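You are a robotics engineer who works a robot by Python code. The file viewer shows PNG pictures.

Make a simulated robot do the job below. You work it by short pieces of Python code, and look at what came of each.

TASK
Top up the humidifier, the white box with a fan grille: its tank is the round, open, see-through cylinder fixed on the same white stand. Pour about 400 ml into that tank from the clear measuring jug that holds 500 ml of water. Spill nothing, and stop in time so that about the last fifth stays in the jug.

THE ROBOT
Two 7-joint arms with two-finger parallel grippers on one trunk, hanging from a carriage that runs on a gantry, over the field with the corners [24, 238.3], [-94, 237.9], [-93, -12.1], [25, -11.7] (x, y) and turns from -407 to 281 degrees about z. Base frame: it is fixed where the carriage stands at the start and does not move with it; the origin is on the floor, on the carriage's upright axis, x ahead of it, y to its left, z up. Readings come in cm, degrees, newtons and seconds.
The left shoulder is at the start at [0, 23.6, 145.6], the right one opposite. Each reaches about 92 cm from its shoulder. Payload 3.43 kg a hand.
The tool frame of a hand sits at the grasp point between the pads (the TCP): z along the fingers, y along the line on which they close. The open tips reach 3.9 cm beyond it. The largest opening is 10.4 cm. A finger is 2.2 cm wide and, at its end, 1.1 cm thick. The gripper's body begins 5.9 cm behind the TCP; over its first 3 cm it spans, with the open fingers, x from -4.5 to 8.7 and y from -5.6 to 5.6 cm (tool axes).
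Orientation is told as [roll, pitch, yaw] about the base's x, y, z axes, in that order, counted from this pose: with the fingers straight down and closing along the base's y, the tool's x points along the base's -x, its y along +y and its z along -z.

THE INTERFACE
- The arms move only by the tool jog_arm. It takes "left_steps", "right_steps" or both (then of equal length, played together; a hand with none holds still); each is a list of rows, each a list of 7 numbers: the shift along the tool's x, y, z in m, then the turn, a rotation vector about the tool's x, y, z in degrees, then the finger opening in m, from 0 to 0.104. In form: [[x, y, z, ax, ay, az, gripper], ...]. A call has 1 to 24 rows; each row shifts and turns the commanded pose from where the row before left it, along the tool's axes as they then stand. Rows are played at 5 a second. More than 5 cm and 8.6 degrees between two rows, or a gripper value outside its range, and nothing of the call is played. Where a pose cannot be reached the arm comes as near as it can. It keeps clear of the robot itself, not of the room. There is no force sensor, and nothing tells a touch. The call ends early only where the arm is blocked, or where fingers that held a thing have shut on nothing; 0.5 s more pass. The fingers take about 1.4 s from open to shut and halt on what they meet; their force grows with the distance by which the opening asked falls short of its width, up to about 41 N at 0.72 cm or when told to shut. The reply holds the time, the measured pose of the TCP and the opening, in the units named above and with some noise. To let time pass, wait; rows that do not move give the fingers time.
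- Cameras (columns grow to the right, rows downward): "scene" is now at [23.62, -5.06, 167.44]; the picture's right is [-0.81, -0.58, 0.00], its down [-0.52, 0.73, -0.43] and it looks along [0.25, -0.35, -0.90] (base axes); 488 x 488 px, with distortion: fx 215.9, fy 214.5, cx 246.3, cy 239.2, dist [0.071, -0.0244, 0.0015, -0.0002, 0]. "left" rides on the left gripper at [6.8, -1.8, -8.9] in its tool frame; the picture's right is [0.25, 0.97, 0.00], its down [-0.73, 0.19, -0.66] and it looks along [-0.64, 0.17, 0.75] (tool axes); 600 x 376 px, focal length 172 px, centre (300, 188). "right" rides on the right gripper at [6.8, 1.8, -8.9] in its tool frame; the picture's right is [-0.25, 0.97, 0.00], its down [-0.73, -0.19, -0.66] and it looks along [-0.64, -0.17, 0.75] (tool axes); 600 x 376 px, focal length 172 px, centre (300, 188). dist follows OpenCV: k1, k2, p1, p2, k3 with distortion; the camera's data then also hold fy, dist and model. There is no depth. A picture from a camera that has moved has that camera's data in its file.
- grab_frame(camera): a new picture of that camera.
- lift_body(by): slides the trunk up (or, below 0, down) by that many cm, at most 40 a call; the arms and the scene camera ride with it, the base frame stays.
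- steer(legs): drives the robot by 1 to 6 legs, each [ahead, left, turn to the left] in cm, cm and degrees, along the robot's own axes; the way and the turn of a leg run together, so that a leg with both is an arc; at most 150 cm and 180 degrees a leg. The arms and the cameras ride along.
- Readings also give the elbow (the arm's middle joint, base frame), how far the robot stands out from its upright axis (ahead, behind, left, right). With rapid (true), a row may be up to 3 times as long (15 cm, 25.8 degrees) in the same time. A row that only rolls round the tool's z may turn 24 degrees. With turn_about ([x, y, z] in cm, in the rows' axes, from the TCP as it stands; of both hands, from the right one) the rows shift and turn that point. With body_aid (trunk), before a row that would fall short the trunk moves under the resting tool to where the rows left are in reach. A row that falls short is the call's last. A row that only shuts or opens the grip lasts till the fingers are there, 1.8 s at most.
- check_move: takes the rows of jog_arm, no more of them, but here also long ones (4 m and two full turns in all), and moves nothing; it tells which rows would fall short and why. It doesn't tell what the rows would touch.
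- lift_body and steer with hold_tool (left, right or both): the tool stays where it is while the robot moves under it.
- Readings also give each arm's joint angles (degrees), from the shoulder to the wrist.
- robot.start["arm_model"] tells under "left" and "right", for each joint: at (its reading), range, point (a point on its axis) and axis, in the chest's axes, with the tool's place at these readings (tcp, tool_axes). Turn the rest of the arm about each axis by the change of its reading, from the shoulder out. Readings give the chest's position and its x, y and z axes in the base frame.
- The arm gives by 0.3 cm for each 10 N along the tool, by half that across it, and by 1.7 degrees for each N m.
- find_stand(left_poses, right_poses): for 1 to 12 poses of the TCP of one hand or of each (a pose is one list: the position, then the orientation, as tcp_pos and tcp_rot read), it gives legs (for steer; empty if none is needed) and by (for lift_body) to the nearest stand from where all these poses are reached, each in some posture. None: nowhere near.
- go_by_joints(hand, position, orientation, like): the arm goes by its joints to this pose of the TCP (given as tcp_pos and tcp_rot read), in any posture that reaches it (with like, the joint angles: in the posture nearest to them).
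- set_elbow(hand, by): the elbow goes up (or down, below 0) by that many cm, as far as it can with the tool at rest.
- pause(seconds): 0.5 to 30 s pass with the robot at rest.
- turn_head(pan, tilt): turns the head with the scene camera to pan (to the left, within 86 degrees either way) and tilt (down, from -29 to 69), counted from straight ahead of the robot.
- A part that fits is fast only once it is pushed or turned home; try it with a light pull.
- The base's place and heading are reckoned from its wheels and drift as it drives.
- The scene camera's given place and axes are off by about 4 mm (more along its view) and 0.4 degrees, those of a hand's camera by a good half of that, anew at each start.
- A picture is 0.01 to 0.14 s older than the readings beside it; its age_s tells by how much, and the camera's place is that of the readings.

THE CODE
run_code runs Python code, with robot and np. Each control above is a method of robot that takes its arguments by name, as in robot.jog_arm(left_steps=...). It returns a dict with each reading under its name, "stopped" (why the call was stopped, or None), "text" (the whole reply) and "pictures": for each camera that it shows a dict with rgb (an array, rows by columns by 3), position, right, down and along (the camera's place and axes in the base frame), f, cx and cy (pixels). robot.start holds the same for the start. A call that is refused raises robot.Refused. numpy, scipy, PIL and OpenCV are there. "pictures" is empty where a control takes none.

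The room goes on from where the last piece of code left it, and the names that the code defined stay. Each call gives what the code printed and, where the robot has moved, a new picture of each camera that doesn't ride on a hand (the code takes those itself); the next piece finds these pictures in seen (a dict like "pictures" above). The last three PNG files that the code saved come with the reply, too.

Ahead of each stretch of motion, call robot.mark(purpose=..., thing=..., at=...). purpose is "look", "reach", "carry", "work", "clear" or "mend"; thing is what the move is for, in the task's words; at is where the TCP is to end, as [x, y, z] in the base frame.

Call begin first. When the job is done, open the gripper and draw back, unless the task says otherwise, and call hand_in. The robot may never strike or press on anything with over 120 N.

Request:
begin()

```text
The code runs in /workdir/runs/start0.
t: 0.0
left_tcp_pos: [56.91, -4.65, 137.04]
left_tcp_rot: [0.0, 0.0, 0.1]
left_finger_gap: 10.39
left_joint angles: [-26.3, 57.2, 45.8, 15.2, 105.8, 163.9, 132.2]
left_elbow: [25.73, 10.95, 143.88]
right_tcp_pos: [27.26, -38.96, 119.43]
right_tcp_rot: [-0.1, -0.1, 0.0]
right_finger_gap: 10.42
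right_joint angles: [29.4, -65.3, 94.2, 89.2, 105.8, 163.9, 76.5]
right_elbow: [-3.25, -21.7, 126.36]
trunk travel left (down, up): [-46.9, 17.1]
robot x, y, heading: [-0.4, -0.3, -0.3]
stands out: [63.2, 21.5, 33.1, 45.6]
chest position: [0.01, -0.0, 145.5]
chest axes: [[1.0, 0.0, 0.0], [0.0, 1.0, 0.0], [0.0, 0.0, 1.0]]
head pan, tilt: [-54.4, 64.3]
at 0 s; pictures: scene
```

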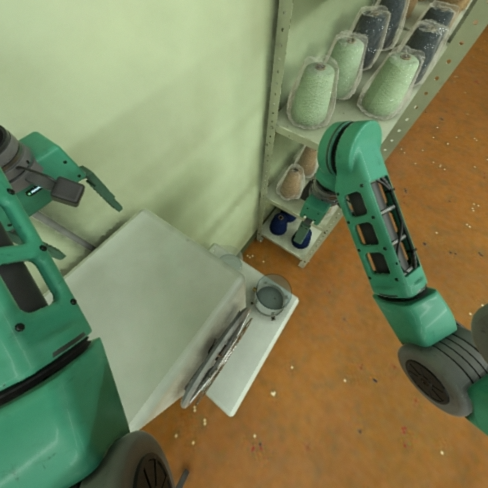

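```python
from PIL import Image
import cv2
print(robot.start.keys())
print(robot.start['arm_model'])
def save(p,name,scale=2,crop=None):
    im=Image.fromarray(p['rgb'])
    if crop: im=im.crop(crop)
    im=im.resize((int(im.width*scale),int(im.height*scale)),Image.BICUBIC)
    im.save(name)
P={}
for c in ['scene','left','right']:
    r=robot.grab_frame(camera=c)
    P[c]=r['pictures'][c]
    print({k:v for k,v in P[c].items() if k!='rgb'})
save(P['scene'],'s.png',5,(150,190,330,430))
save(P['left'],'l.png')
save(P['right'],'r.png')
```

```text
dict_keys(['stopped', 'text', 't', 'left_tcp_pos', 'left_tcp_rot', 'left_finger_gap', 'left_joint angles', 'left_elbow', 'right_tcp_pos', 'right_tcp_rot', 'right_finger_gap', 'right_joint angles', 'right_elbow', 'trunk travel left (down, up)', 'robot x, y, heading', 'stands out', 'chest position', 'chest axes', 'head pan, tilt', 'pictures', 'arm_model'])
{'left': {'at': [-26.35, 57.15, 45.78, 15.16, 105.85, 163.86, 132.2], 'range': [[-107.0, 107.0], [-66.0, 124.0], [-26.0, 95.0], [2.0, 147.0], [-164.0, 164.0], [-164.0, 164.0], [-172.0, 172.0]], 'point': [[0.0, 23.59, 10.28], [0.0, 23.59, 0.0], [12.17, 17.56, -8.77], [25.54, 10.94, -1.49], [36.65, 5.44, 0.87], [56.9, -4.59, 12.93], [56.9, -4.6, 5.93]], 'axis': [[0.0, 0.0, 1.0], [-0.4438, -0.8961, 0.0], [-0.4438, -0.8961, 0.0], [-0.4438, -0.8961, 0.0], [-0.7905, 0.3915, -0.4709], [-0.642, 0.5819, 0.4993], [-0.0006, 0.0007, 1.0]], 'slides': [False, False, False, False, False, False, False], 'tcp': [56.91, -4.61, -8.52], 'tool_axes': [[-1.0, -0.0002, -0.0006], [-0.0002, 1.0, -0.0007], [0.0006, -0.0007, -1.0]]}, 'right': {'at': [29.36, -65.31, 94.15, 89.21, 105.84, 163.87, 76.48], 'range': [[-107.0, 107.0], [-66.0, 124.0], [-26.0, 95.0], [2.0, 147.0], [-164.0, 164.0], [-164.0, 164.0],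 [-172.0, 172.0]], 'point': [[0.0, -23.59, 10.28], [0.0, -23.59, 0.0], [-12.8, -16.39, -6.75], [-3.14, -21.82, -19.11], [7.67, -27.9, -16.75], [27.36, -38.98, -4.7], [27.36, -38.98, -11.7]], 'axis': [[0.0, 0.0, -1.0], [-0.4903, -0.8715, 0.0], [-0.4903, -0.8715, 0.0], [-0.4903, -0.8715, 0.0], [0.7691, -0.4327, 0.4704], [0.8421, -0.2026, -0.4999], [0.0004, 0.0001, -1.0]], 'slides': [False, False, False, False, False, False, False], 'tcp': [27.37, -38.98, -26.15], 'tool_axes': [[-1.0, 0.0002, -0.0004], [0.0002, 1.0, 0.0001], [0.0004, 0.0001, -1.0]]}}
{'position': array([ 23.62,  -5.06, 167.44]), 'right': array([-0.8133, -0.5818,  0.    ]), 'down': array([-0.5241,  0.7327, -0.4341]), 'along': array([ 0.2526, -0.353 , -0.9009]), 'f': 215.9, 'cx': 246.3, 'cy': 239.2, 'fy': 214.5, 'dist': array([ 0.071 , -0.0244,  0.0015, -0.0002,  0.    ]), 'model': 'radial', 'age_s': 0.04}
{'position': array([ 50.13,  -6.35, 145.92]), 'right': array([-2.525e-01,  9.676e-01, -9.000e-04]), 'down': array([0.7288, 0.1908, 0.6577]), 'along': array([ 0.6365,  0.1654, -0.7534]), 'f': 172.0, 'cx': 300.0, 'cy': 188.0, 'age_s': 0.034}
{'position': array([ 20.54, -37.22, 128.23]), 'right': array([ 2.542e-01,  9.671e-01, -2.000e-04]), 'down': array([ 0.7287, -0.1914,  0.6576]), 'along': array([ 0.636 , -0.1673, -0.7533]), 'f': 172.0, 'cx': 300.0, 'cy': 188.0, 'age_s': 0.02}
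at 0 s; pictures: s.png, l.png, r.png
```

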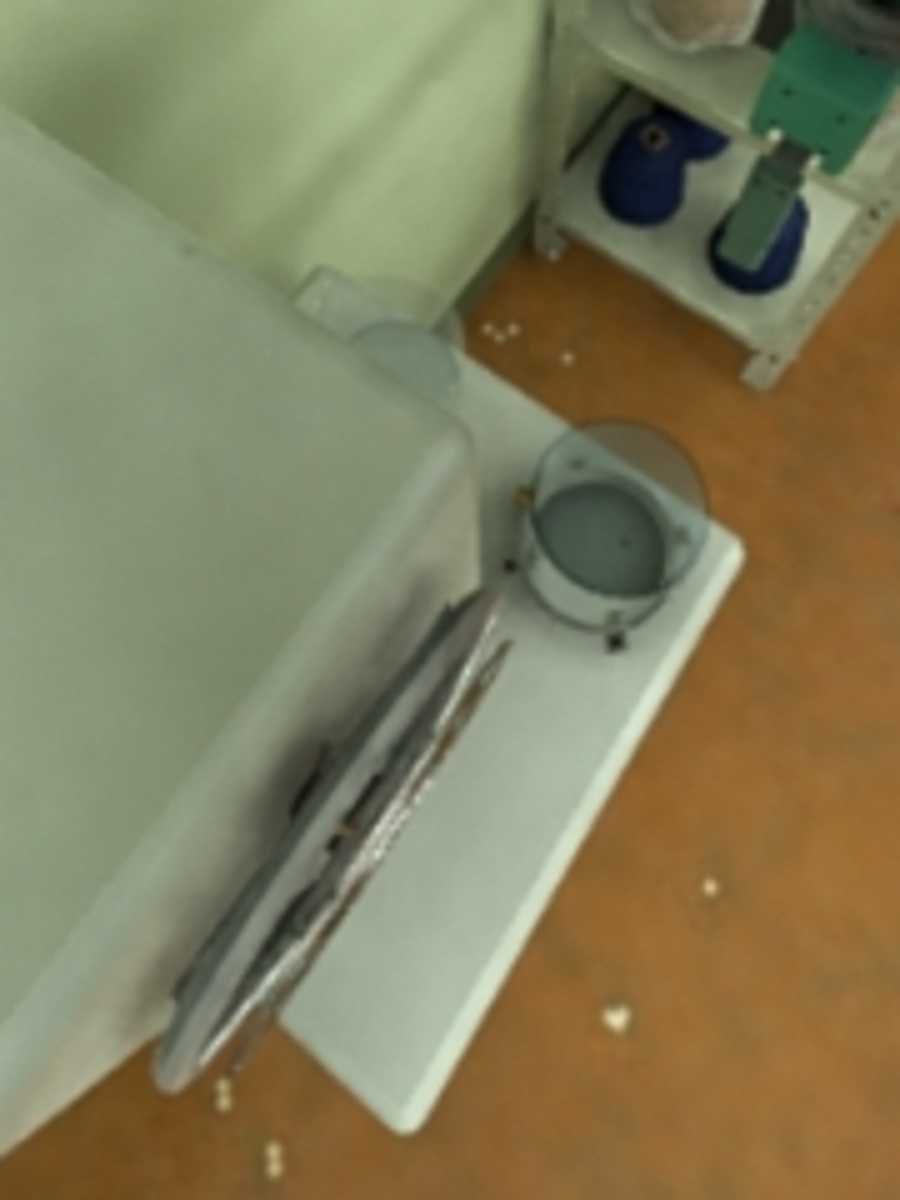

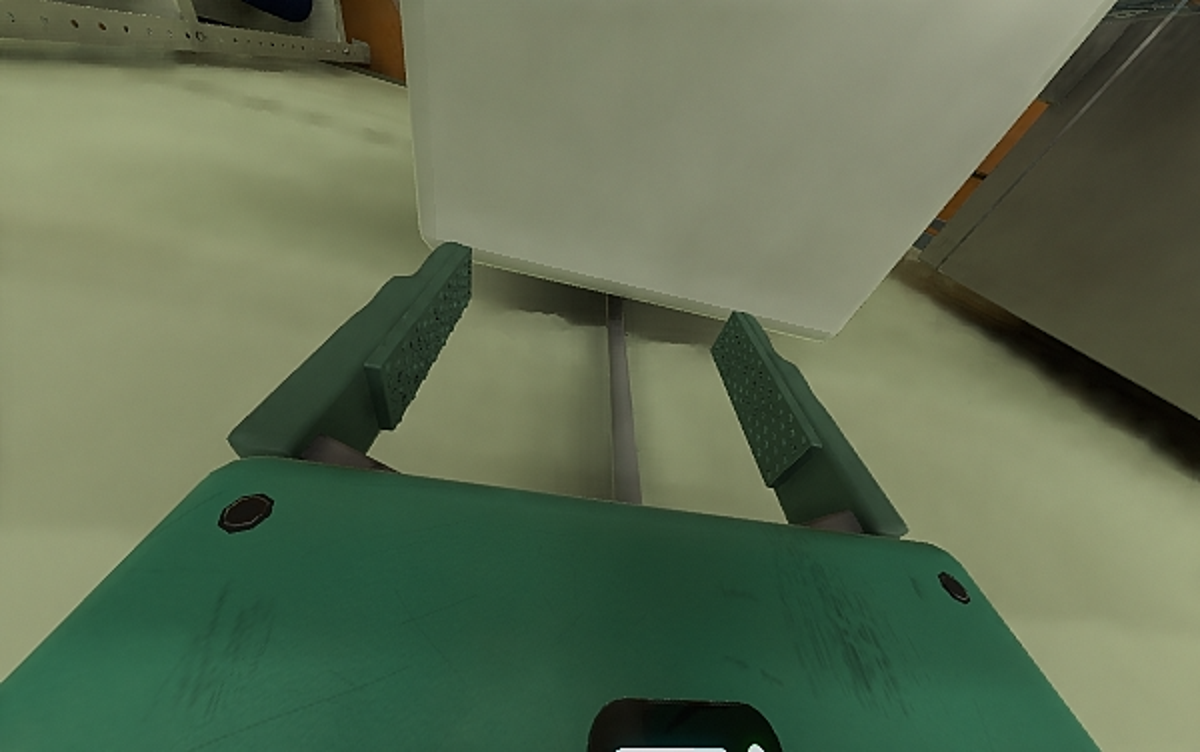

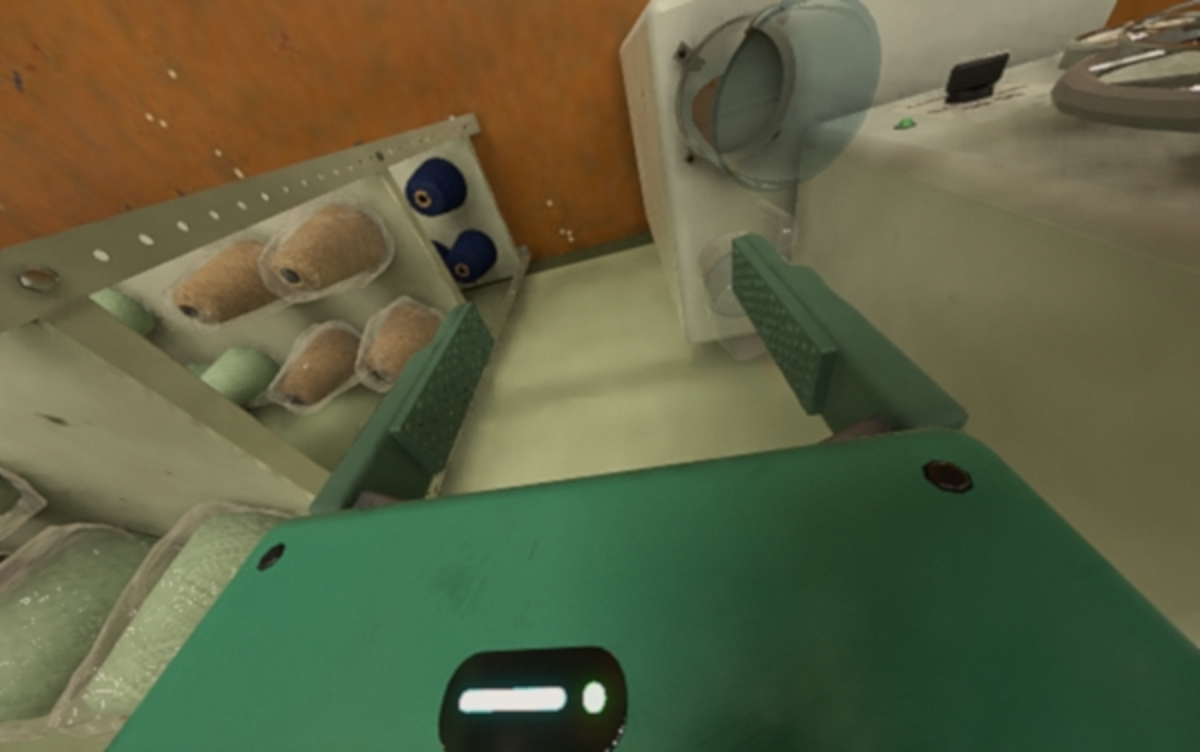

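```python
def ray(p,u,v):
    if 'dist' in p:
        K=np.array([[p['f'],0,p['cx']],[0,p['fy'],p['cy']],[0,0,1]])
        x,y=cv2.undistortPoints(np.array([[[u,v]]],float),K,np.array(p['dist']))[0,0]
    else:
        x=(u-p['cx'])/p['f'];y=(v-p['cy'])/p['f']
    d=p['along']+x*p['right']+y*p['down']
    return np.array(p['position'],float),d/np.linalg.norm(d)
def proj(p,X):
    X=np.atleast_2d(np.array(X,float))-p['position']
    c=np.stack([X@p['right'],X@p['down'],X@p['along']],1)
    if 'dist' in p:
        K=np.array([[p['f'],0,p['cx']],[0,p['fy'],p['cy']],[0,0,1]])
        return cv2.projectPoints(c,np.zeros(3),np.zeros(3),K,np.array(p['dist']))[0][:,0]
    return np.stack([p['cx']+p['f']*c[:,0]/c[:,2],p['cy']+p['f']*c[:,1]/c[:,2]],1)
def tri(*obs):
    A=np.zeros((3,3));b=np.zeros(3);R=[]
    for p,u,v in obs:
        o,d=ray(p,u,v);M=np.eye(3)-np.outer(d,d);A+=M;b+=M@o;R.append((o,M))
    X=np.linalg.solve(A,b)
    return X.round(2),[round(float(np.linalg.norm(M@(X-o))),2) for o,M in R]
def onz(p,u,v,z):
    o,d=ray(p,u,v);return (o+d*(z-o[2])/d[2]).round(2)
def grid(p,name,crop,scale,step=10,gain=None,pts=None):
    a=p['rgb']
    x0,y0,x1,y1=crop
    a=a[y0:y1,x0:x1].astype(float)
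    if gain:
        lo,hi=np.percentile(a,1),np.percentile(a,99)
        if isinstance(gain,tuple): lo,hi=gain
        a=np.clip((a-lo)/(hi-lo)*255,0,255)
    a=cv2.resize(a.astype(np.uint8),None,fx=scale,fy=scale,interpolation=cv2.INTER_CUBIC)
    a=np.ascontiguousarray(a)
    for x in range((x0//step+1)*step,x1,step):
        X=int((x-x0+.5)*scale);cv2.line(a,(X,0),(X,8),(255,255,0),1);cv2.putText(a,str(x),(X-12,20),0,.35,(255,255,0),1)
    for y in range((y0//step+1)*step,y1,step):
        Y=int((y-y0+.5)*scale);cv2.line(a,(0,Y),(8,Y),(255,255,0),1);cv2.putText(a,str(y),(10,Y+4),0,.35,(255,255,0),1)
    if pts is not None:
        for u,v in pts:
            cv2.circle(a,(int((u-x0+.5)*scale),int((v-y0+.5)*scale)),1,(255,0,0),-1)
    Image.fromarray(a).save(name)
def avg(c,n=8):
    ps=[robot.grab_frame(camera=c)['pictures'][c] for i in range(n)]
    p=dict(ps[-1]);p['rgb']=np.mean([q['rgb'] for q in ps],0).round().astype(np.uint8)
    for k in ['position','right','down','along']: p[k]=np.mean([q[k] for q in ps],0)
    return p
S0=avg('scene');R0=avg('right');L0=avg('left')
grid(S0,'s.png',(195,225,310,335),9,gain=True)
grid(R0,'r.png',(300,0,470,200),6,gain=True)
save(S0,'s2.png',2)
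print(robot.grab_frame(camera='scene')['t'])
```

```text
Traceback (most recent call last):
  File "code2", line 52, in <module>
    print(robot.grab_frame(camera='scene')['t'])
          ~~~~~~~~~~~~~~~~~~~~~~~~~~~~~~~~^^^^^
KeyError: 't'
at 0 s; pictures: s.png, r.png, s2.png
```

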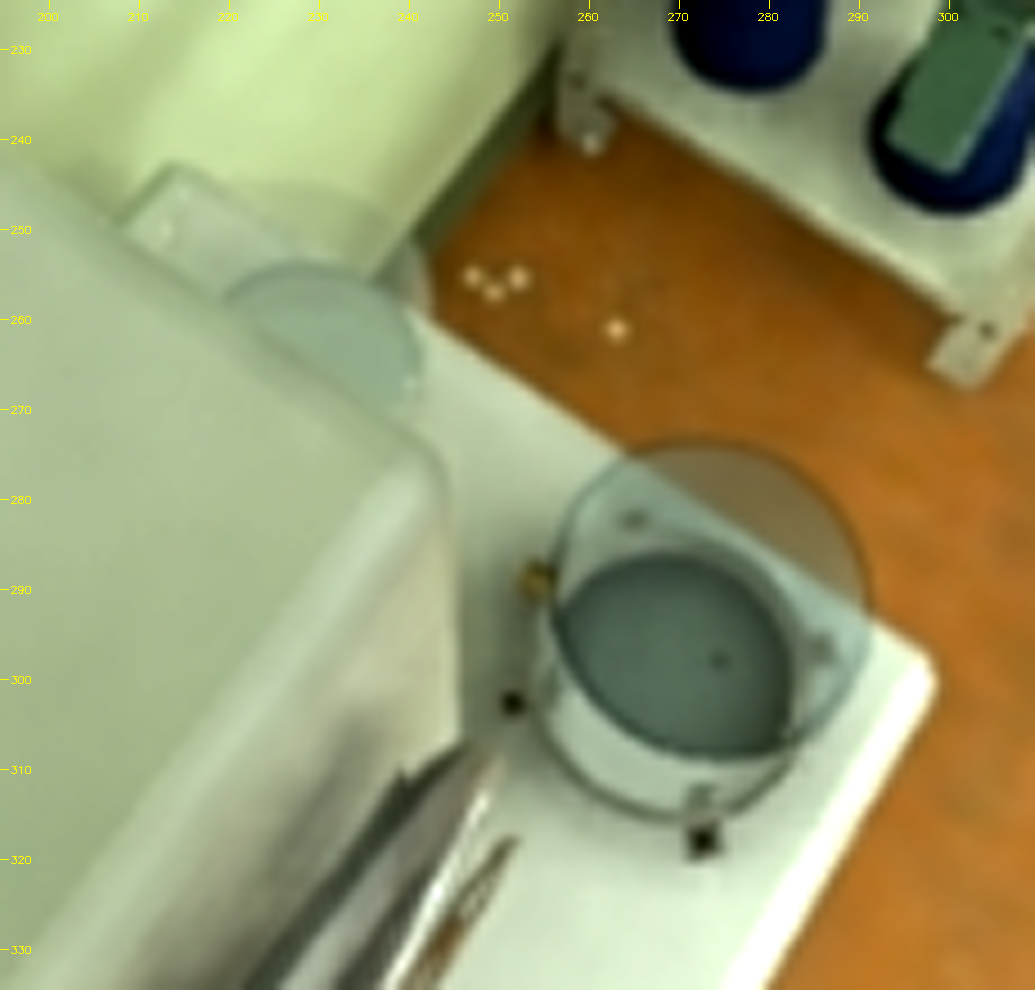

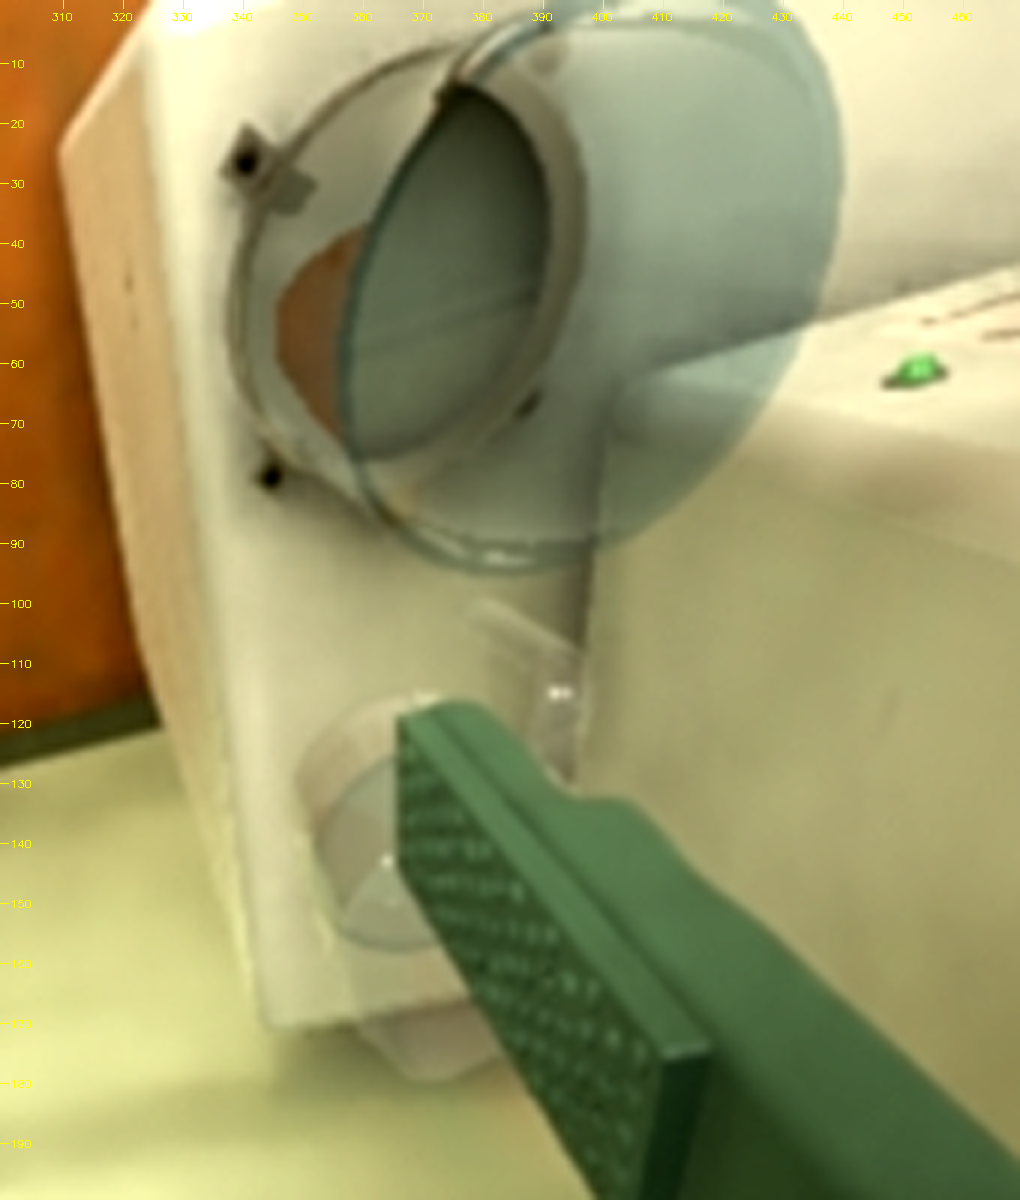

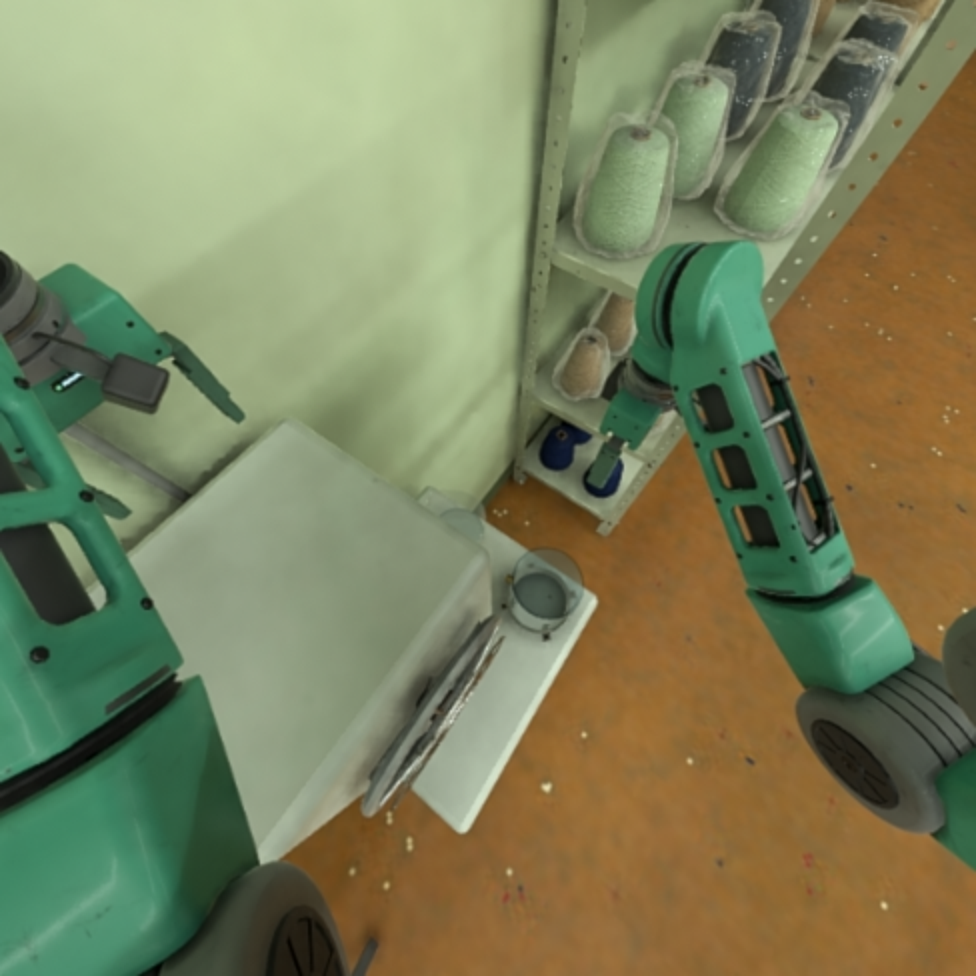

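```python
print('far corner',tri((S0,214,243),(R0,343,171)))
print('near corner',tri((S0,298,299),(R0,325,3)))
print('bolt',tri((S0,286,296.7),(R0,340.5,26)))
print('bolt',tri((S0,265,282),(R0,344.5,79)))
print('bolt',tri((S0,251.5,302.5),(R0,388,67)))
print('bolt',tri((S0,272.7,318),(R0,391,3)))
print('box top far right',tri((S0,144,209),(L0,212,122)))
print('box base near right',tri((S0,246,306),(R0,402,63)))
print('shelf foot',tri((S0,302,266),(R0,238,60)),onz(S0,302,266,0),onz(S0,260,241,0))
print('wall floor',onz(S0,250,244,0),onz(R0,300,122,0))
```

```text
far corner (array([ 60.92, -30.99,  75.18]), [0.3, 0.3])
near corner (array([ 16.32, -30.85,  76.32]), [0.28, 0.28])
bolt (array([ 20.71, -28.37,  77.88]), [0.18, 0.18])
bolt (array([ 30.78, -28.43,  77.97]), [0.07, 0.07])
bolt (array([ 30.7 , -18.28,  78.51]), [0.2, 0.2])
bolt (array([ 20.33, -18.33,  78.05]), [0.24, 0.24])
box top far right (array([ 60.69, -14.94, 123.59]), [0.36, 0.36])
box base near right (array([ 31.08, -15.68,  79.46]), [0.35, 0.35])
shelf foot (array([ 20.46, -72.14,  11.85]), [0.28, 0.28]) [ 19.93 -77.19   0.  ] [ 60.02 -76.1    0.  ]
wall floor [ 65.35 -68.79   0.  ] [ 65.98 -49.19   0.  ]
at 0 s; pictures: none, as the robot has not moved
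```

```python
from scipy.optimize import least_squares
def circ(c,r,n=90):
    t=np.linspace(0,2*np.pi,n,endpoint=False)
    return np.stack([c[0]+r*np.cos(t),c[1]+r*np.sin(t),np.full(n,c[2])],1)
def fitcirc(obs,x0):
    def f(x):
        res=[]
        for p,pts in obs:
            for u,v in pts:
                o,d=ray(p,u,v);X=o+d*(x[2]-o[2])/d[2]
                res.append(np.hypot(*(X[:2]-x[:2]))-x[3])
        return res
    s=least_squares(f,x0);return s.x.round(2),np.round(s.fun,2)
g=lambda pts,x0,y0,s:[(x0+u/s-.5,y0+v/s-.5) for u,v in pts]
rimS=g([(700,438),(800,470),(860,550),(872,620),(840,705),(780,752),(700,760),(620,728),(560,640),(555,580),(580,500),(630,455)],195,225,9)
rimR=g([(338,390),(350,290),(400,160),(480,50),(350,480),(400,540),(500,575),(600,555),(700,495),(790,370),(835,250),(843,150),(810,40)],300,0,6)
print('tank rim',fitcirc([(S0,rimS),(R0,rimR)],[25,-23,92,6]))
wS=g([(228,295),(260,270),(310,262),(360,275),(400,305),(422,360),(415,405)],195,225,9)
wR=g([(395,760),(350,785),(320,835),(318,890),(345,935),(400,952),(440,945)],300,0,6)
print('water',fitcirc([(S0,wS),(R0,wR)],[47,-23,84,5]))
for pt in g([(420,695),(370,700),(320,735),(298,785),(305,830)],300,0,6): print(onz(R0,*pt,78))
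for z in [88,90,92,94,96]:
    print(z,[onz(R0,*pt,z)[:2] for pt in g([(420,1080),(360,1020),(490,1060),(480,600),(580,655)],300,0,6)],[onz(S0,*pt,z)[:2] for pt in g([(240,185),(300,185),(360,200),(410,240),(432,300)],195,225,9)])
grid(R0,'r.png',(335,85,415,195),10,gain=(70,170))
grid(S0,'s.png',(200,230,255,285),18,gain=(110,200))
```

```text
tank rim (array([ 25.69, -23.39,  94.7 ,   6.  ]), array([-0.21, -0.11, -0.07,  0.04,  0.1 ,  0.17,  0.09,  0.05, -0.15,
       -0.31, -0.25, -0.22,  0.05, -0.05, -0.06, -0.01,  0.29,  0.18,
        0.16,  0.21,  0.38,  0.1 , -0.03, -0.13, -0.21]))
water (array([ 45.88, -23.8 ,  84.7 ,   5.17]), array([-0.2 , -0.02, -0.13, -0.18, -0.04,  0.06,  0.08, -0.25,  0.15,
        0.11,  0.02,  0.16,  0.17,  0.07]))
[ 41.53 -22.4   78.  ]
[ 41.16 -24.68  78.  ]
[ 42.24 -27.07  78.  ]
[ 44.49 -28.28  78.  ]
[ 47.  -28.1  78. ]
88 [array([ 56.51, -25.3 ]), array([ 52.05, -28.05]), array([ 56.09, -22.  ]), array([ 34.49, -23.28]), array([ 37.37, -19.64])] [array([ 52.59, -28.16]), array([ 50.41, -29.72]), array([ 47.78, -30.69]), array([ 44.82, -30.42]), array([ 42.36, -28.69])]
90 [array([ 54.72, -25.89]), array([ 50.49, -28.51]), array([ 54.33, -22.75]), array([ 33.8 , -23.98]), array([ 36.53, -20.52])] [array([ 51.86, -27.58]), array([ 49.74, -29.1 ]), array([ 47.18, -30.04]), array([ 44.29, -29.78]), array([ 41.89, -28.09])]
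92 [array([ 52.94, -26.48]), array([ 48.92, -28.96]), array([ 52.56, -23.51]), array([ 33.1 , -24.67]), array([ 35.69, -21.39])] [array([ 51.13, -27.  ]), array([ 49.06, -28.47]), array([ 46.57, -29.4 ]), array([ 43.75, -29.14]), array([ 41.42, -27.5 ])]
94 [array([ 51.15, -27.07]), array([ 47.35, -29.42]), array([ 50.79, -24.27]), array([ 32.41, -25.36]), array([ 34.86, -22.26])] [array([ 50.4 , -26.41]), array([ 48.39, -27.85]), array([ 45.96, -28.75]), array([ 43.22, -28.5 ]), array([ 40.95, -26.9 ])]
96 [array([ 49.36, -27.67]), array([ 45.79, -29.87]), array([ 49.02, -25.02]), array([ 31.72, -26.06]), array([ 34.02, -23.14])] [array([ 49.68, -25.83]), array([ 47.71, -27.23]), array([ 45.35, -28.11]), array([ 42.69, -27.87]), array([ 40.47, -26.31])]
at 0 s; pictures: r.png, s.png
```

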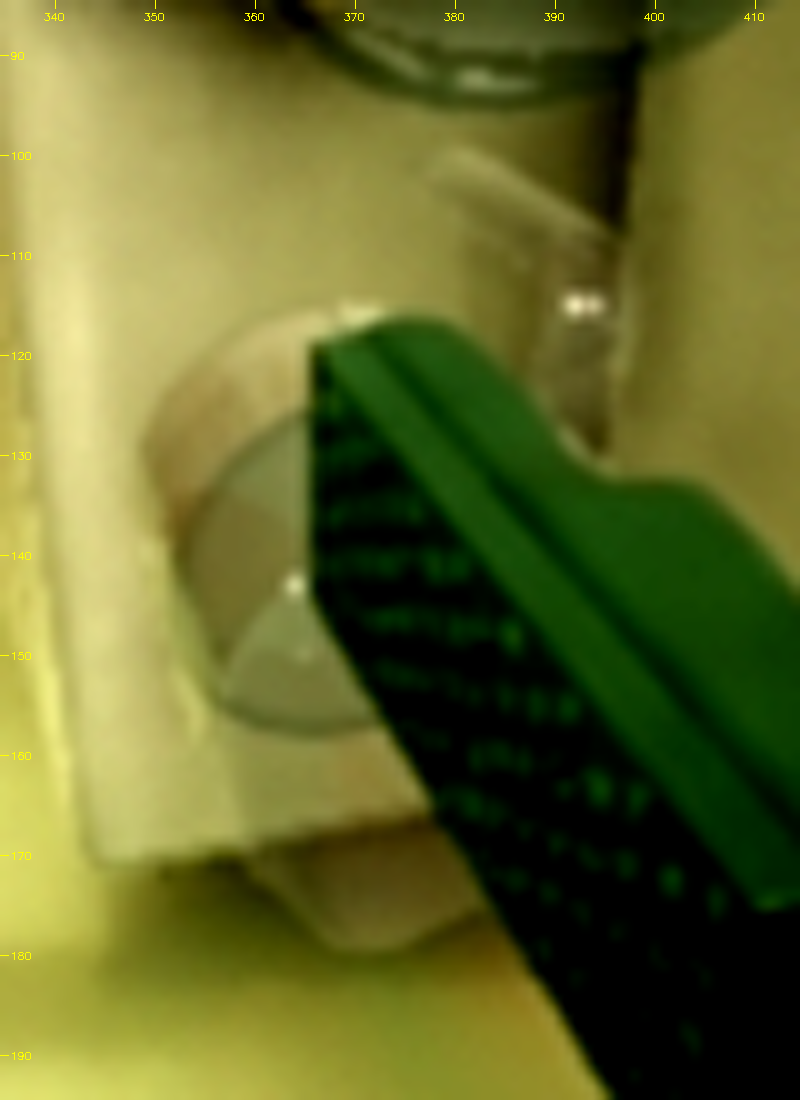

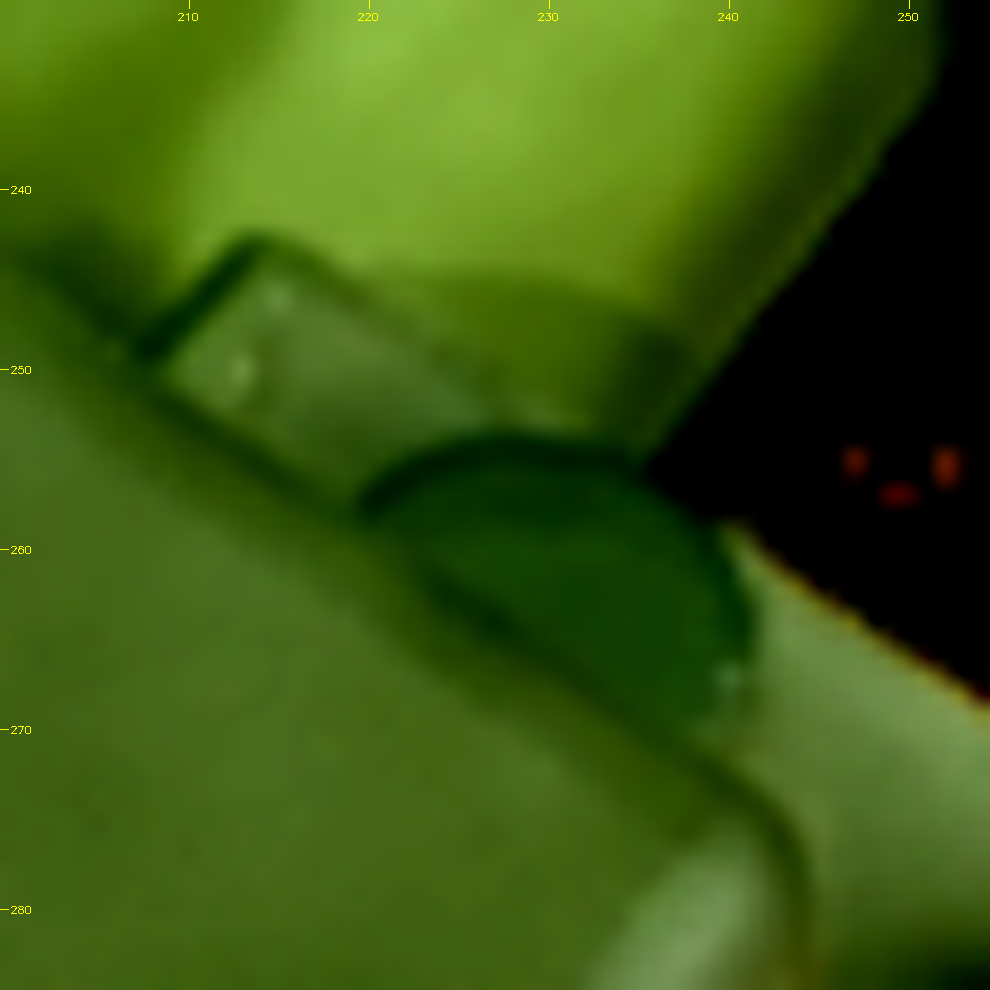

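```python
robot.mark(purpose='reach',thing='measuring jug',at=[36,-21,87])
r=robot.steer(legs=[[0,-11,0]])
print(r['text'])
S1=avg('scene',12);R1=avg('right',12);L1=avg('left',12)
print(S1['position'],R1['position'])
print(proj(S1,[[46,-24,85],[25.7,-23.4,94.7]]),proj(R1,[[46,-24,85],[25.7,-23.4,94.7]]),proj(L1,[[46,-24,85]]))
u,v=proj(S1,[40,-23,85])[0].astype(int)
grid(S1,'s.png',(u-50,v-45,u+60,v+55),9,gain=True)
save(R1,'r.png');save(L1,'l.png')
```

```text
t: 1.4
left_tcp_pos: [56.92, -15.44, 137.04]
left_tcp_rot: [0.0, 0.0, 0.0]
left_finger_gap: 10.39
left_joint angles: [-26.3, 57.2, 45.8, 15.1, 105.8, 163.9, 132.2]
left_elbow: [25.81, 0.29, 143.87]
right_tcp_pos: [27.21, -49.72, 119.38]
right_tcp_rot: [-0.1, -0.1, -0.1]
right_finger_gap: 10.42
right_joint angles: [29.4, -65.3, 94.2, 89.2, 105.8, 163.9, 76.5]
right_elbow: [-3.1, -32.47, 126.5]
trunk travel left (down, up): [-46.9, 17.1]
robot x, y, heading: [-0.3, -10.38, -0.2]
stands out: [63.3, 21.5, 33.1, 45.6]
chest position: [0.03, -10.65, 145.62]
chest axes: [[1.0, -0.002, 0.0], [0.002, 1.0, -0.0002], [0.0, 0.0002, 1.0]]
head pan, tilt: [-54.4, 64.3]
[ 23.61 -15.77 167.44] [ 20.4  -47.96 128.17]
[[210.97479041 286.25943297]
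 [254.91365515 317.69131291]] [[413.98886775 132.7670132 ]
 [476.24823865  27.02928011]] [[276.93209324   6.03758771]]
at 1 s; pictures: scene, s.png, r.png, l.png
```

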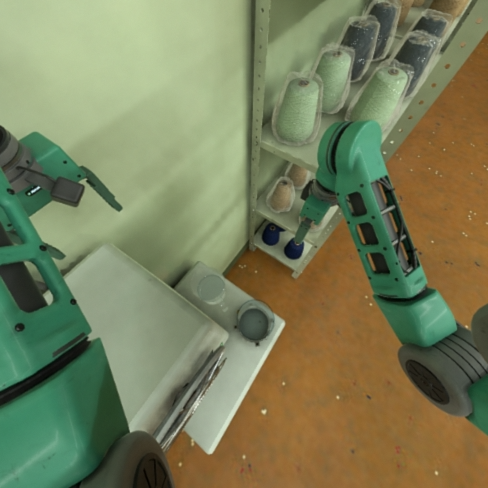

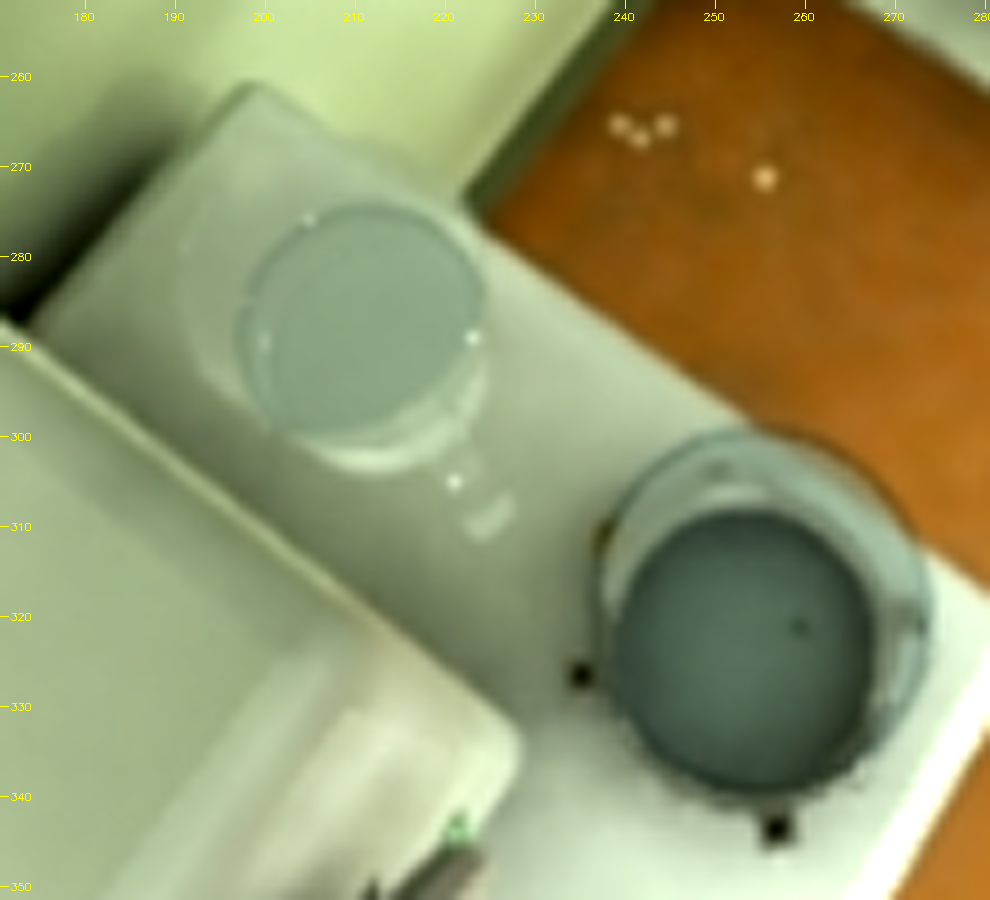

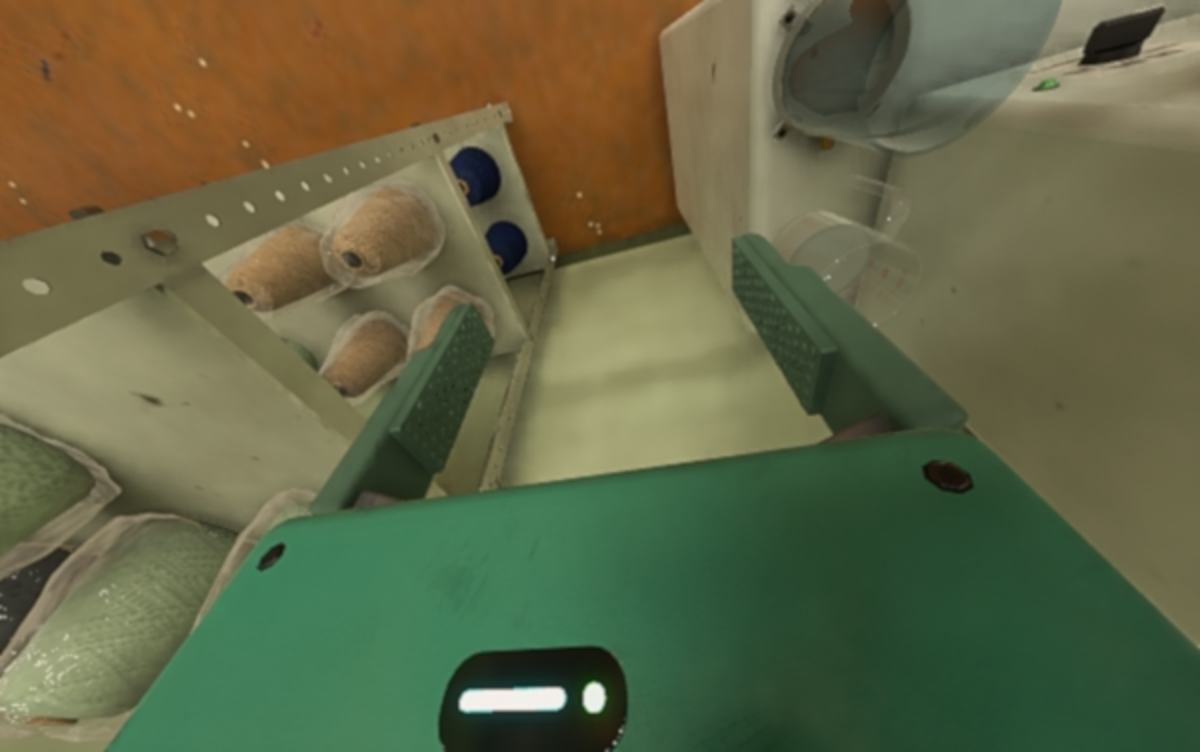

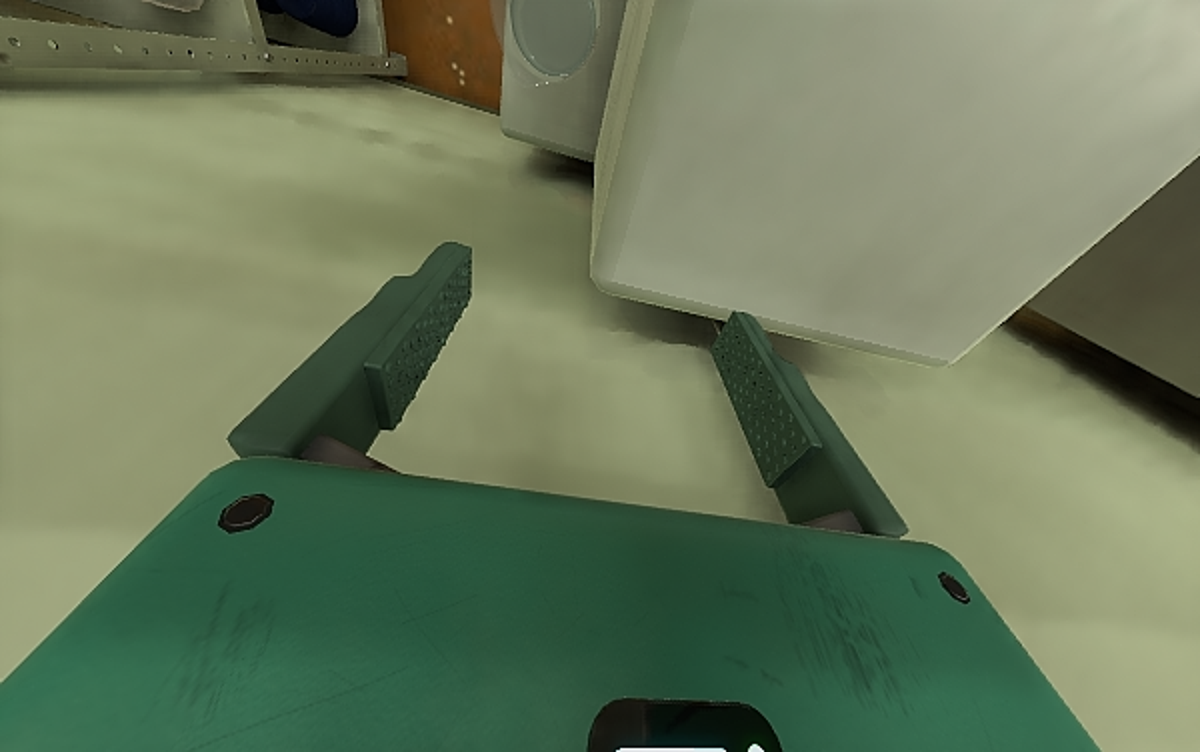

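```python
def avgf(c,n=20):
    ps=[robot.grab_frame(camera=c)['pictures'][c] for i in range(n)]
    p=dict(ps[-1]);p['f32']=np.mean([q['rgb'] for q in ps],0).astype(np.float32);p['rgb']=p['f32'].round().astype(np.uint8)
    for k in ['position','right','down','along']: p[k]=np.mean([q[k] for q in ps],0)
    return p
def enh(p,name,crop,scale,k=4,sig=6,step=10,pts=None,lines=None):
    a=p.get('f32',p['rgb'].astype(np.float32))
    b=cv2.GaussianBlur(a,(0,0),sig)
    e=np.clip(128+(b-128)*0.5+(a-b)*k,0,255) if k else a
    x0,y0,x1,y1=crop
    e=cv2.resize(e[y0:y1,x0:x1],None,fx=scale,fy=scale,interpolation=cv2.INTER_CUBIC)
    a=np.ascontiguousarray(np.clip(e,0,255).astype(np.uint8))
    for x in range((x0//step+1)*step,x1,step):
        X=int((x-x0+.5)*scale);cv2.line(a,(X,0),(X,8),(255,255,0),1);cv2.putText(a,str(x),(X-12,20),0,.35,(255,255,0),1)
    for y in range((y0//step+1)*step,y1,step):
        Y=int((y-y0+.5)*scale);cv2.line(a,(0,Y),(8,Y),(255,255,0),1);cv2.putText(a,str(y),(10,Y+4),0,.35,(255,255,0),1)
    if pts is not None:
        for u,v in proj(p,pts):
            if abs(u)<5000 and abs(v)<5000: cv2.circle(a,(int((u-x0+.5)*scale),int((v-y0+.5)*scale)),1,(255,0,0),-1)
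    Image.fromarray(a).save(name)
S1=avgf('scene',30);R1=avgf('right',30);L1=avgf('left',30)
enh(S1,'s.png',(175,250,245,325),13,k=6)
enh(R1,'r.png',(375,60,480,180),9,k=6)
enh(L1,'l.png',(230,0,330,80),10,k=5)
```

```text
at 1 s; pictures: s.png, r.png, l.png
```

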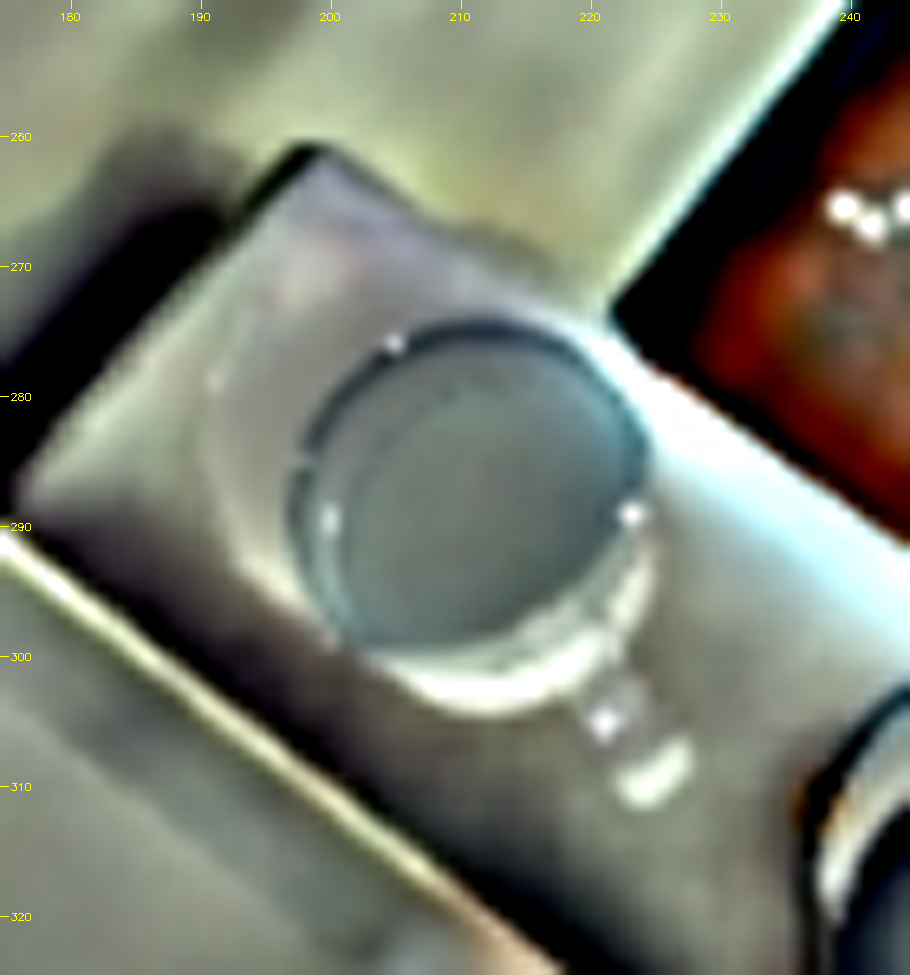

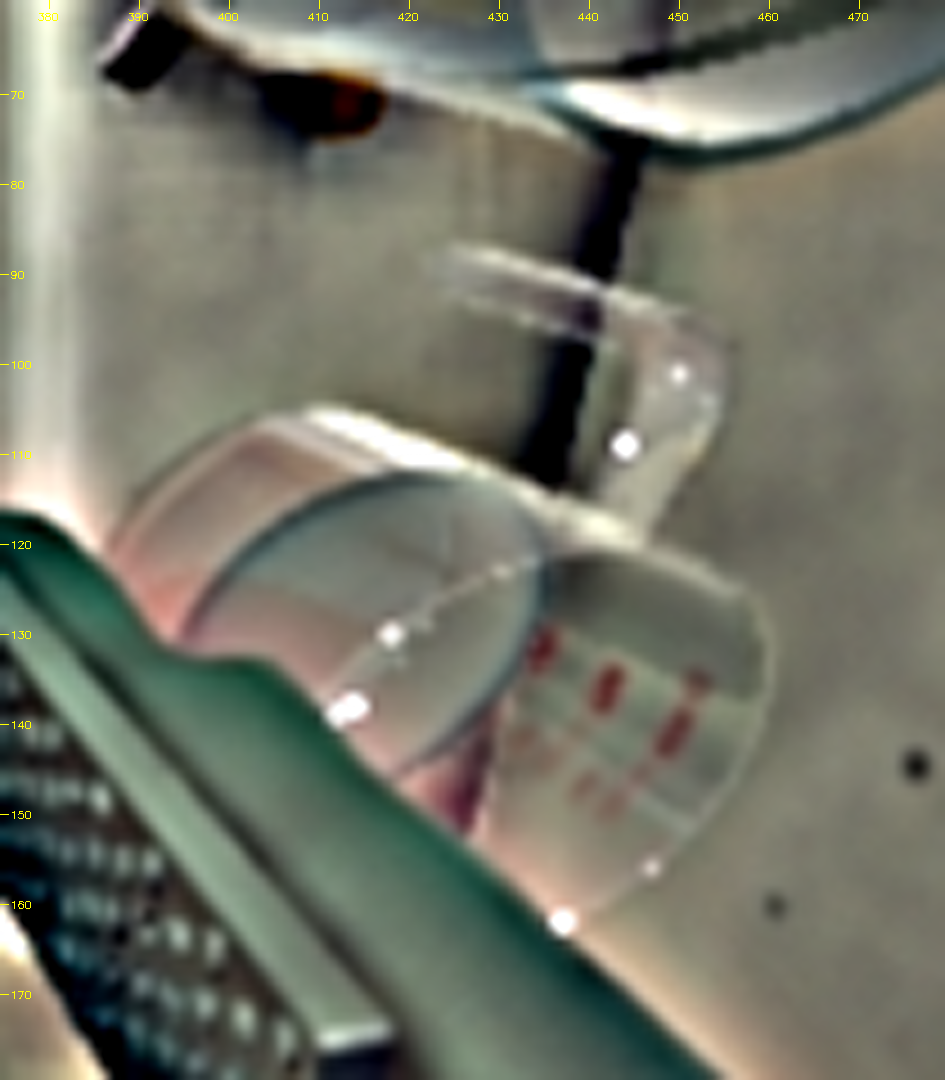

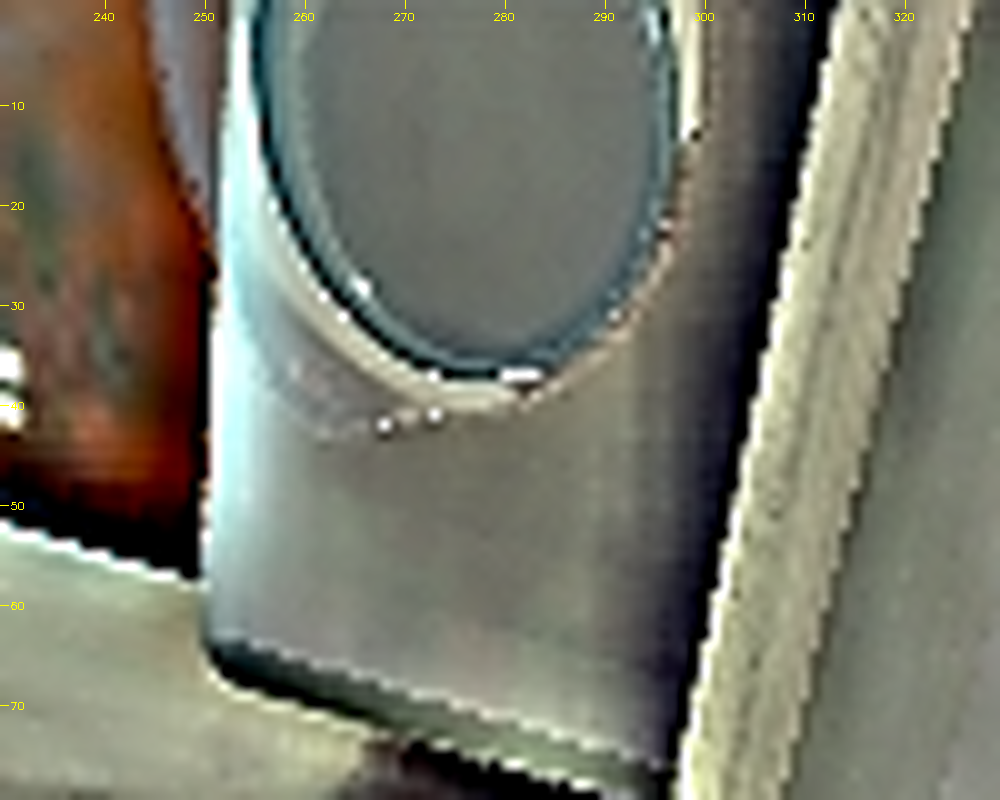

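```python
gs=lambda pts:g(pts,175,250,13); gr=lambda pts:g(pts,375,60,9); gl=lambda pts:g(pts,230,0,10)
wS1=gs([(480,320),(560,338),(620,385),(648,460),(288,520),(305,430),(360,360),(310,605),(370,650)])
wR1=gr([(185,630),(240,545),(330,490),(430,472),(510,490),(548,560),(535,640),(480,715),(410,765)])
wL1=gl([(250,30),(262,150),(310,260),(390,345),(480,380),(570,350),(640,270),(675,150),(675,50)])
print('water',fitcirc([(S0,wS),(R0,wR),(S1,wS1),(R1,wR1),(L1,wL1)],[47,-23,84,5]))
rS1=gs([(215,380),(203,450),(225,545),(290,615),(400,650),(500,635),(580,580),(632,515),(560,275),(500,238)])
rR1=gr([(345,712),(392,635),(500,570),(600,548),(700,570),(760,610),(772,680),(745,770),(652,868),(563,922)])
rL1=gl([(150,20),(175,130),(215,230),(530,398),(615,320),(665,230),(697,130),(700,30)])
rS0=g([(300,185),(360,200),(410,240),(432,300)],195,225,9)
print('rim',fitcirc([(S0,rS0),(S1,rS1),(R1,rR1),(L1,rL1)],[47,-23,92,5]))
bS1=gs([(420,700),(490,715),(560,698),(630,630),(655,560)])
bR1=gr([(110,545),(160,480),(230,430),(300,408)])
bR0=g([(420,695),(370,700),(320,735),(298,785)],300,0,6)
print('base',fitcirc([(R0,bR0),(S1,bS1),(R1,bR1)],[47,-23,78,5]))
print('spout',tri((L1,*gl([(315,440)])[0]),(R0,370.5,179.5)))
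print('handle bottom',tri((S1,*gs([(662,782)])[0]),(R1,*gr([(435,268)])[0]),(R0,379,100.5)))
print('handle knee',tri((S1,*gs([(615,710)])[0]),(R1,*gr([(690,350)])[0]),(R0,393.5,111)))
rimS1=g([(745,428),(830,445),(900,510),(932,600),(915,690),(860,765),(770,797),(680,775),(615,700),(592,600),(615,510),(670,450)],170,251,9)
rimR1=gr([(560,110),(620,150),(700,165),(800,148),(900,105)])
print('tank',fitcirc([(S0,rimS),(R0,rimR),(S1,rimS1),(R1,rimR1)],[25,-23,92,6]))
print('bolt',tri((S0,265,282),(R0,344.5,79),(R1,390.5,65.5),(S1,250.3,303.6)))
print('bolt',tri((S0,251.5,302.5),(R0,388,67),(S1,235.2,326.5)))
print('box bottom edge',onz(S1,175,290,78),onz(S1,215,321,78),onz(R1,444,78,78),onz(R1,436,108,78),onz(L1,297,77,78),onz(L1,312,2,78))
print('box top edge',onz(S0,144,209,123.5),onz(S0,243,275,123.5),onz(S1,106,244,123.5))
```

```text
water (array([ 46.26, -23.87,  84.14,   5.25]), array([-0.46, -0.23, -0.25, -0.19,  0.05,  0.24,  0.27, -0.29,  0.03,
       -0.1 , -0.24, -0.07,  0.05,  0.03, -0.26, -0.21, -0.02,  0.06,
        0.07,  0.  , -0.07,  0.31,  0.14, -0.23,  0.11,  0.01, -0.1 ,
        0.07,  0.1 ,  0.16,  0.03, -0.23,  0.43,  0.52,  0.44,  0.33,
        0.28,  0.03, -0.14, -0.3 , -0.37]))
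rim (array([ 46.1 , -23.77,  92.18,   5.84]), array([-0.35, -0.25, -0.01,  0.15,  0.1 ,  0.13,  0.19,  0.19,  0.22,
        0.33,  0.28,  0.38, -0.59, -0.46, -0.66,  0.07,  0.13, -0.01,
       -0.24, -0.05, -0.04,  0.13, -0.02, -0.16,  0.56,  0.54,  0.57,
        0.26, -0.15, -0.35, -0.37, -0.51]))
base (array([ 46.3 , -23.54,  78.24,   5.34]), array([-0.35,  0.04,  0.15, -0.18, -0.07,  0.12,  0.23,  0.1 , -0.03,
        0.1 ,  0.05, -0.03, -0.13]))
spout (array([ 53.64, -26.  ,  91.28]), [0.01, 0.01])
handle bottom (array([ 37.3 , -20.8 ,  80.06]), [0.29, 0.24, 0.19])
handle knee (array([ 37.28, -20.81,  89.87]), [0.38, 0.2, 0.33])
tank (array([ 25.8 , -23.35,  94.61,   6.01]), array([-0.23, -0.04,  0.04,  0.16,  0.2 ,  0.23,  0.08, -0.01, -0.27,
       -0.44, -0.37, -0.29,  0.06, -0.01,  0.02,  0.09,  0.26,  0.12,
        0.07,  0.12,  0.29,  0.05, -0.04, -0.11, -0.15,  0.05, -0.06,
       -0.19, -0.17, -0.25, -0.09,  0.01,  0.13,  0.04,  0.08,  0.2 ,
        0.23, -0.05,  0.01,  0.07,  0.09,  0.08]))
bolt (array([ 30.72, -28.4 ,  78.16]), [0.05, 0.12, 0.04, 0.07])
bolt (array([ 30.63, -18.26,  78.51]), [0.13, 0.28, 0.15])
box bottom edge [ 58.9  -15.12  78.  ] [ 38.04 -15.29  78.  ] [ 36.84 -15.24  78.  ] [ 44.07 -15.42  78.  ] [ 60.08 -15.55  78.  ] [ 42.39 -15.77  78.  ]
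box top edge [ 60.47 -14.65 123.5 ] [ 31.65 -15.09 123.5 ] [ 60.17 -14.34 123.5 ]
at 1 s; pictures: none, as the robot has not moved
```

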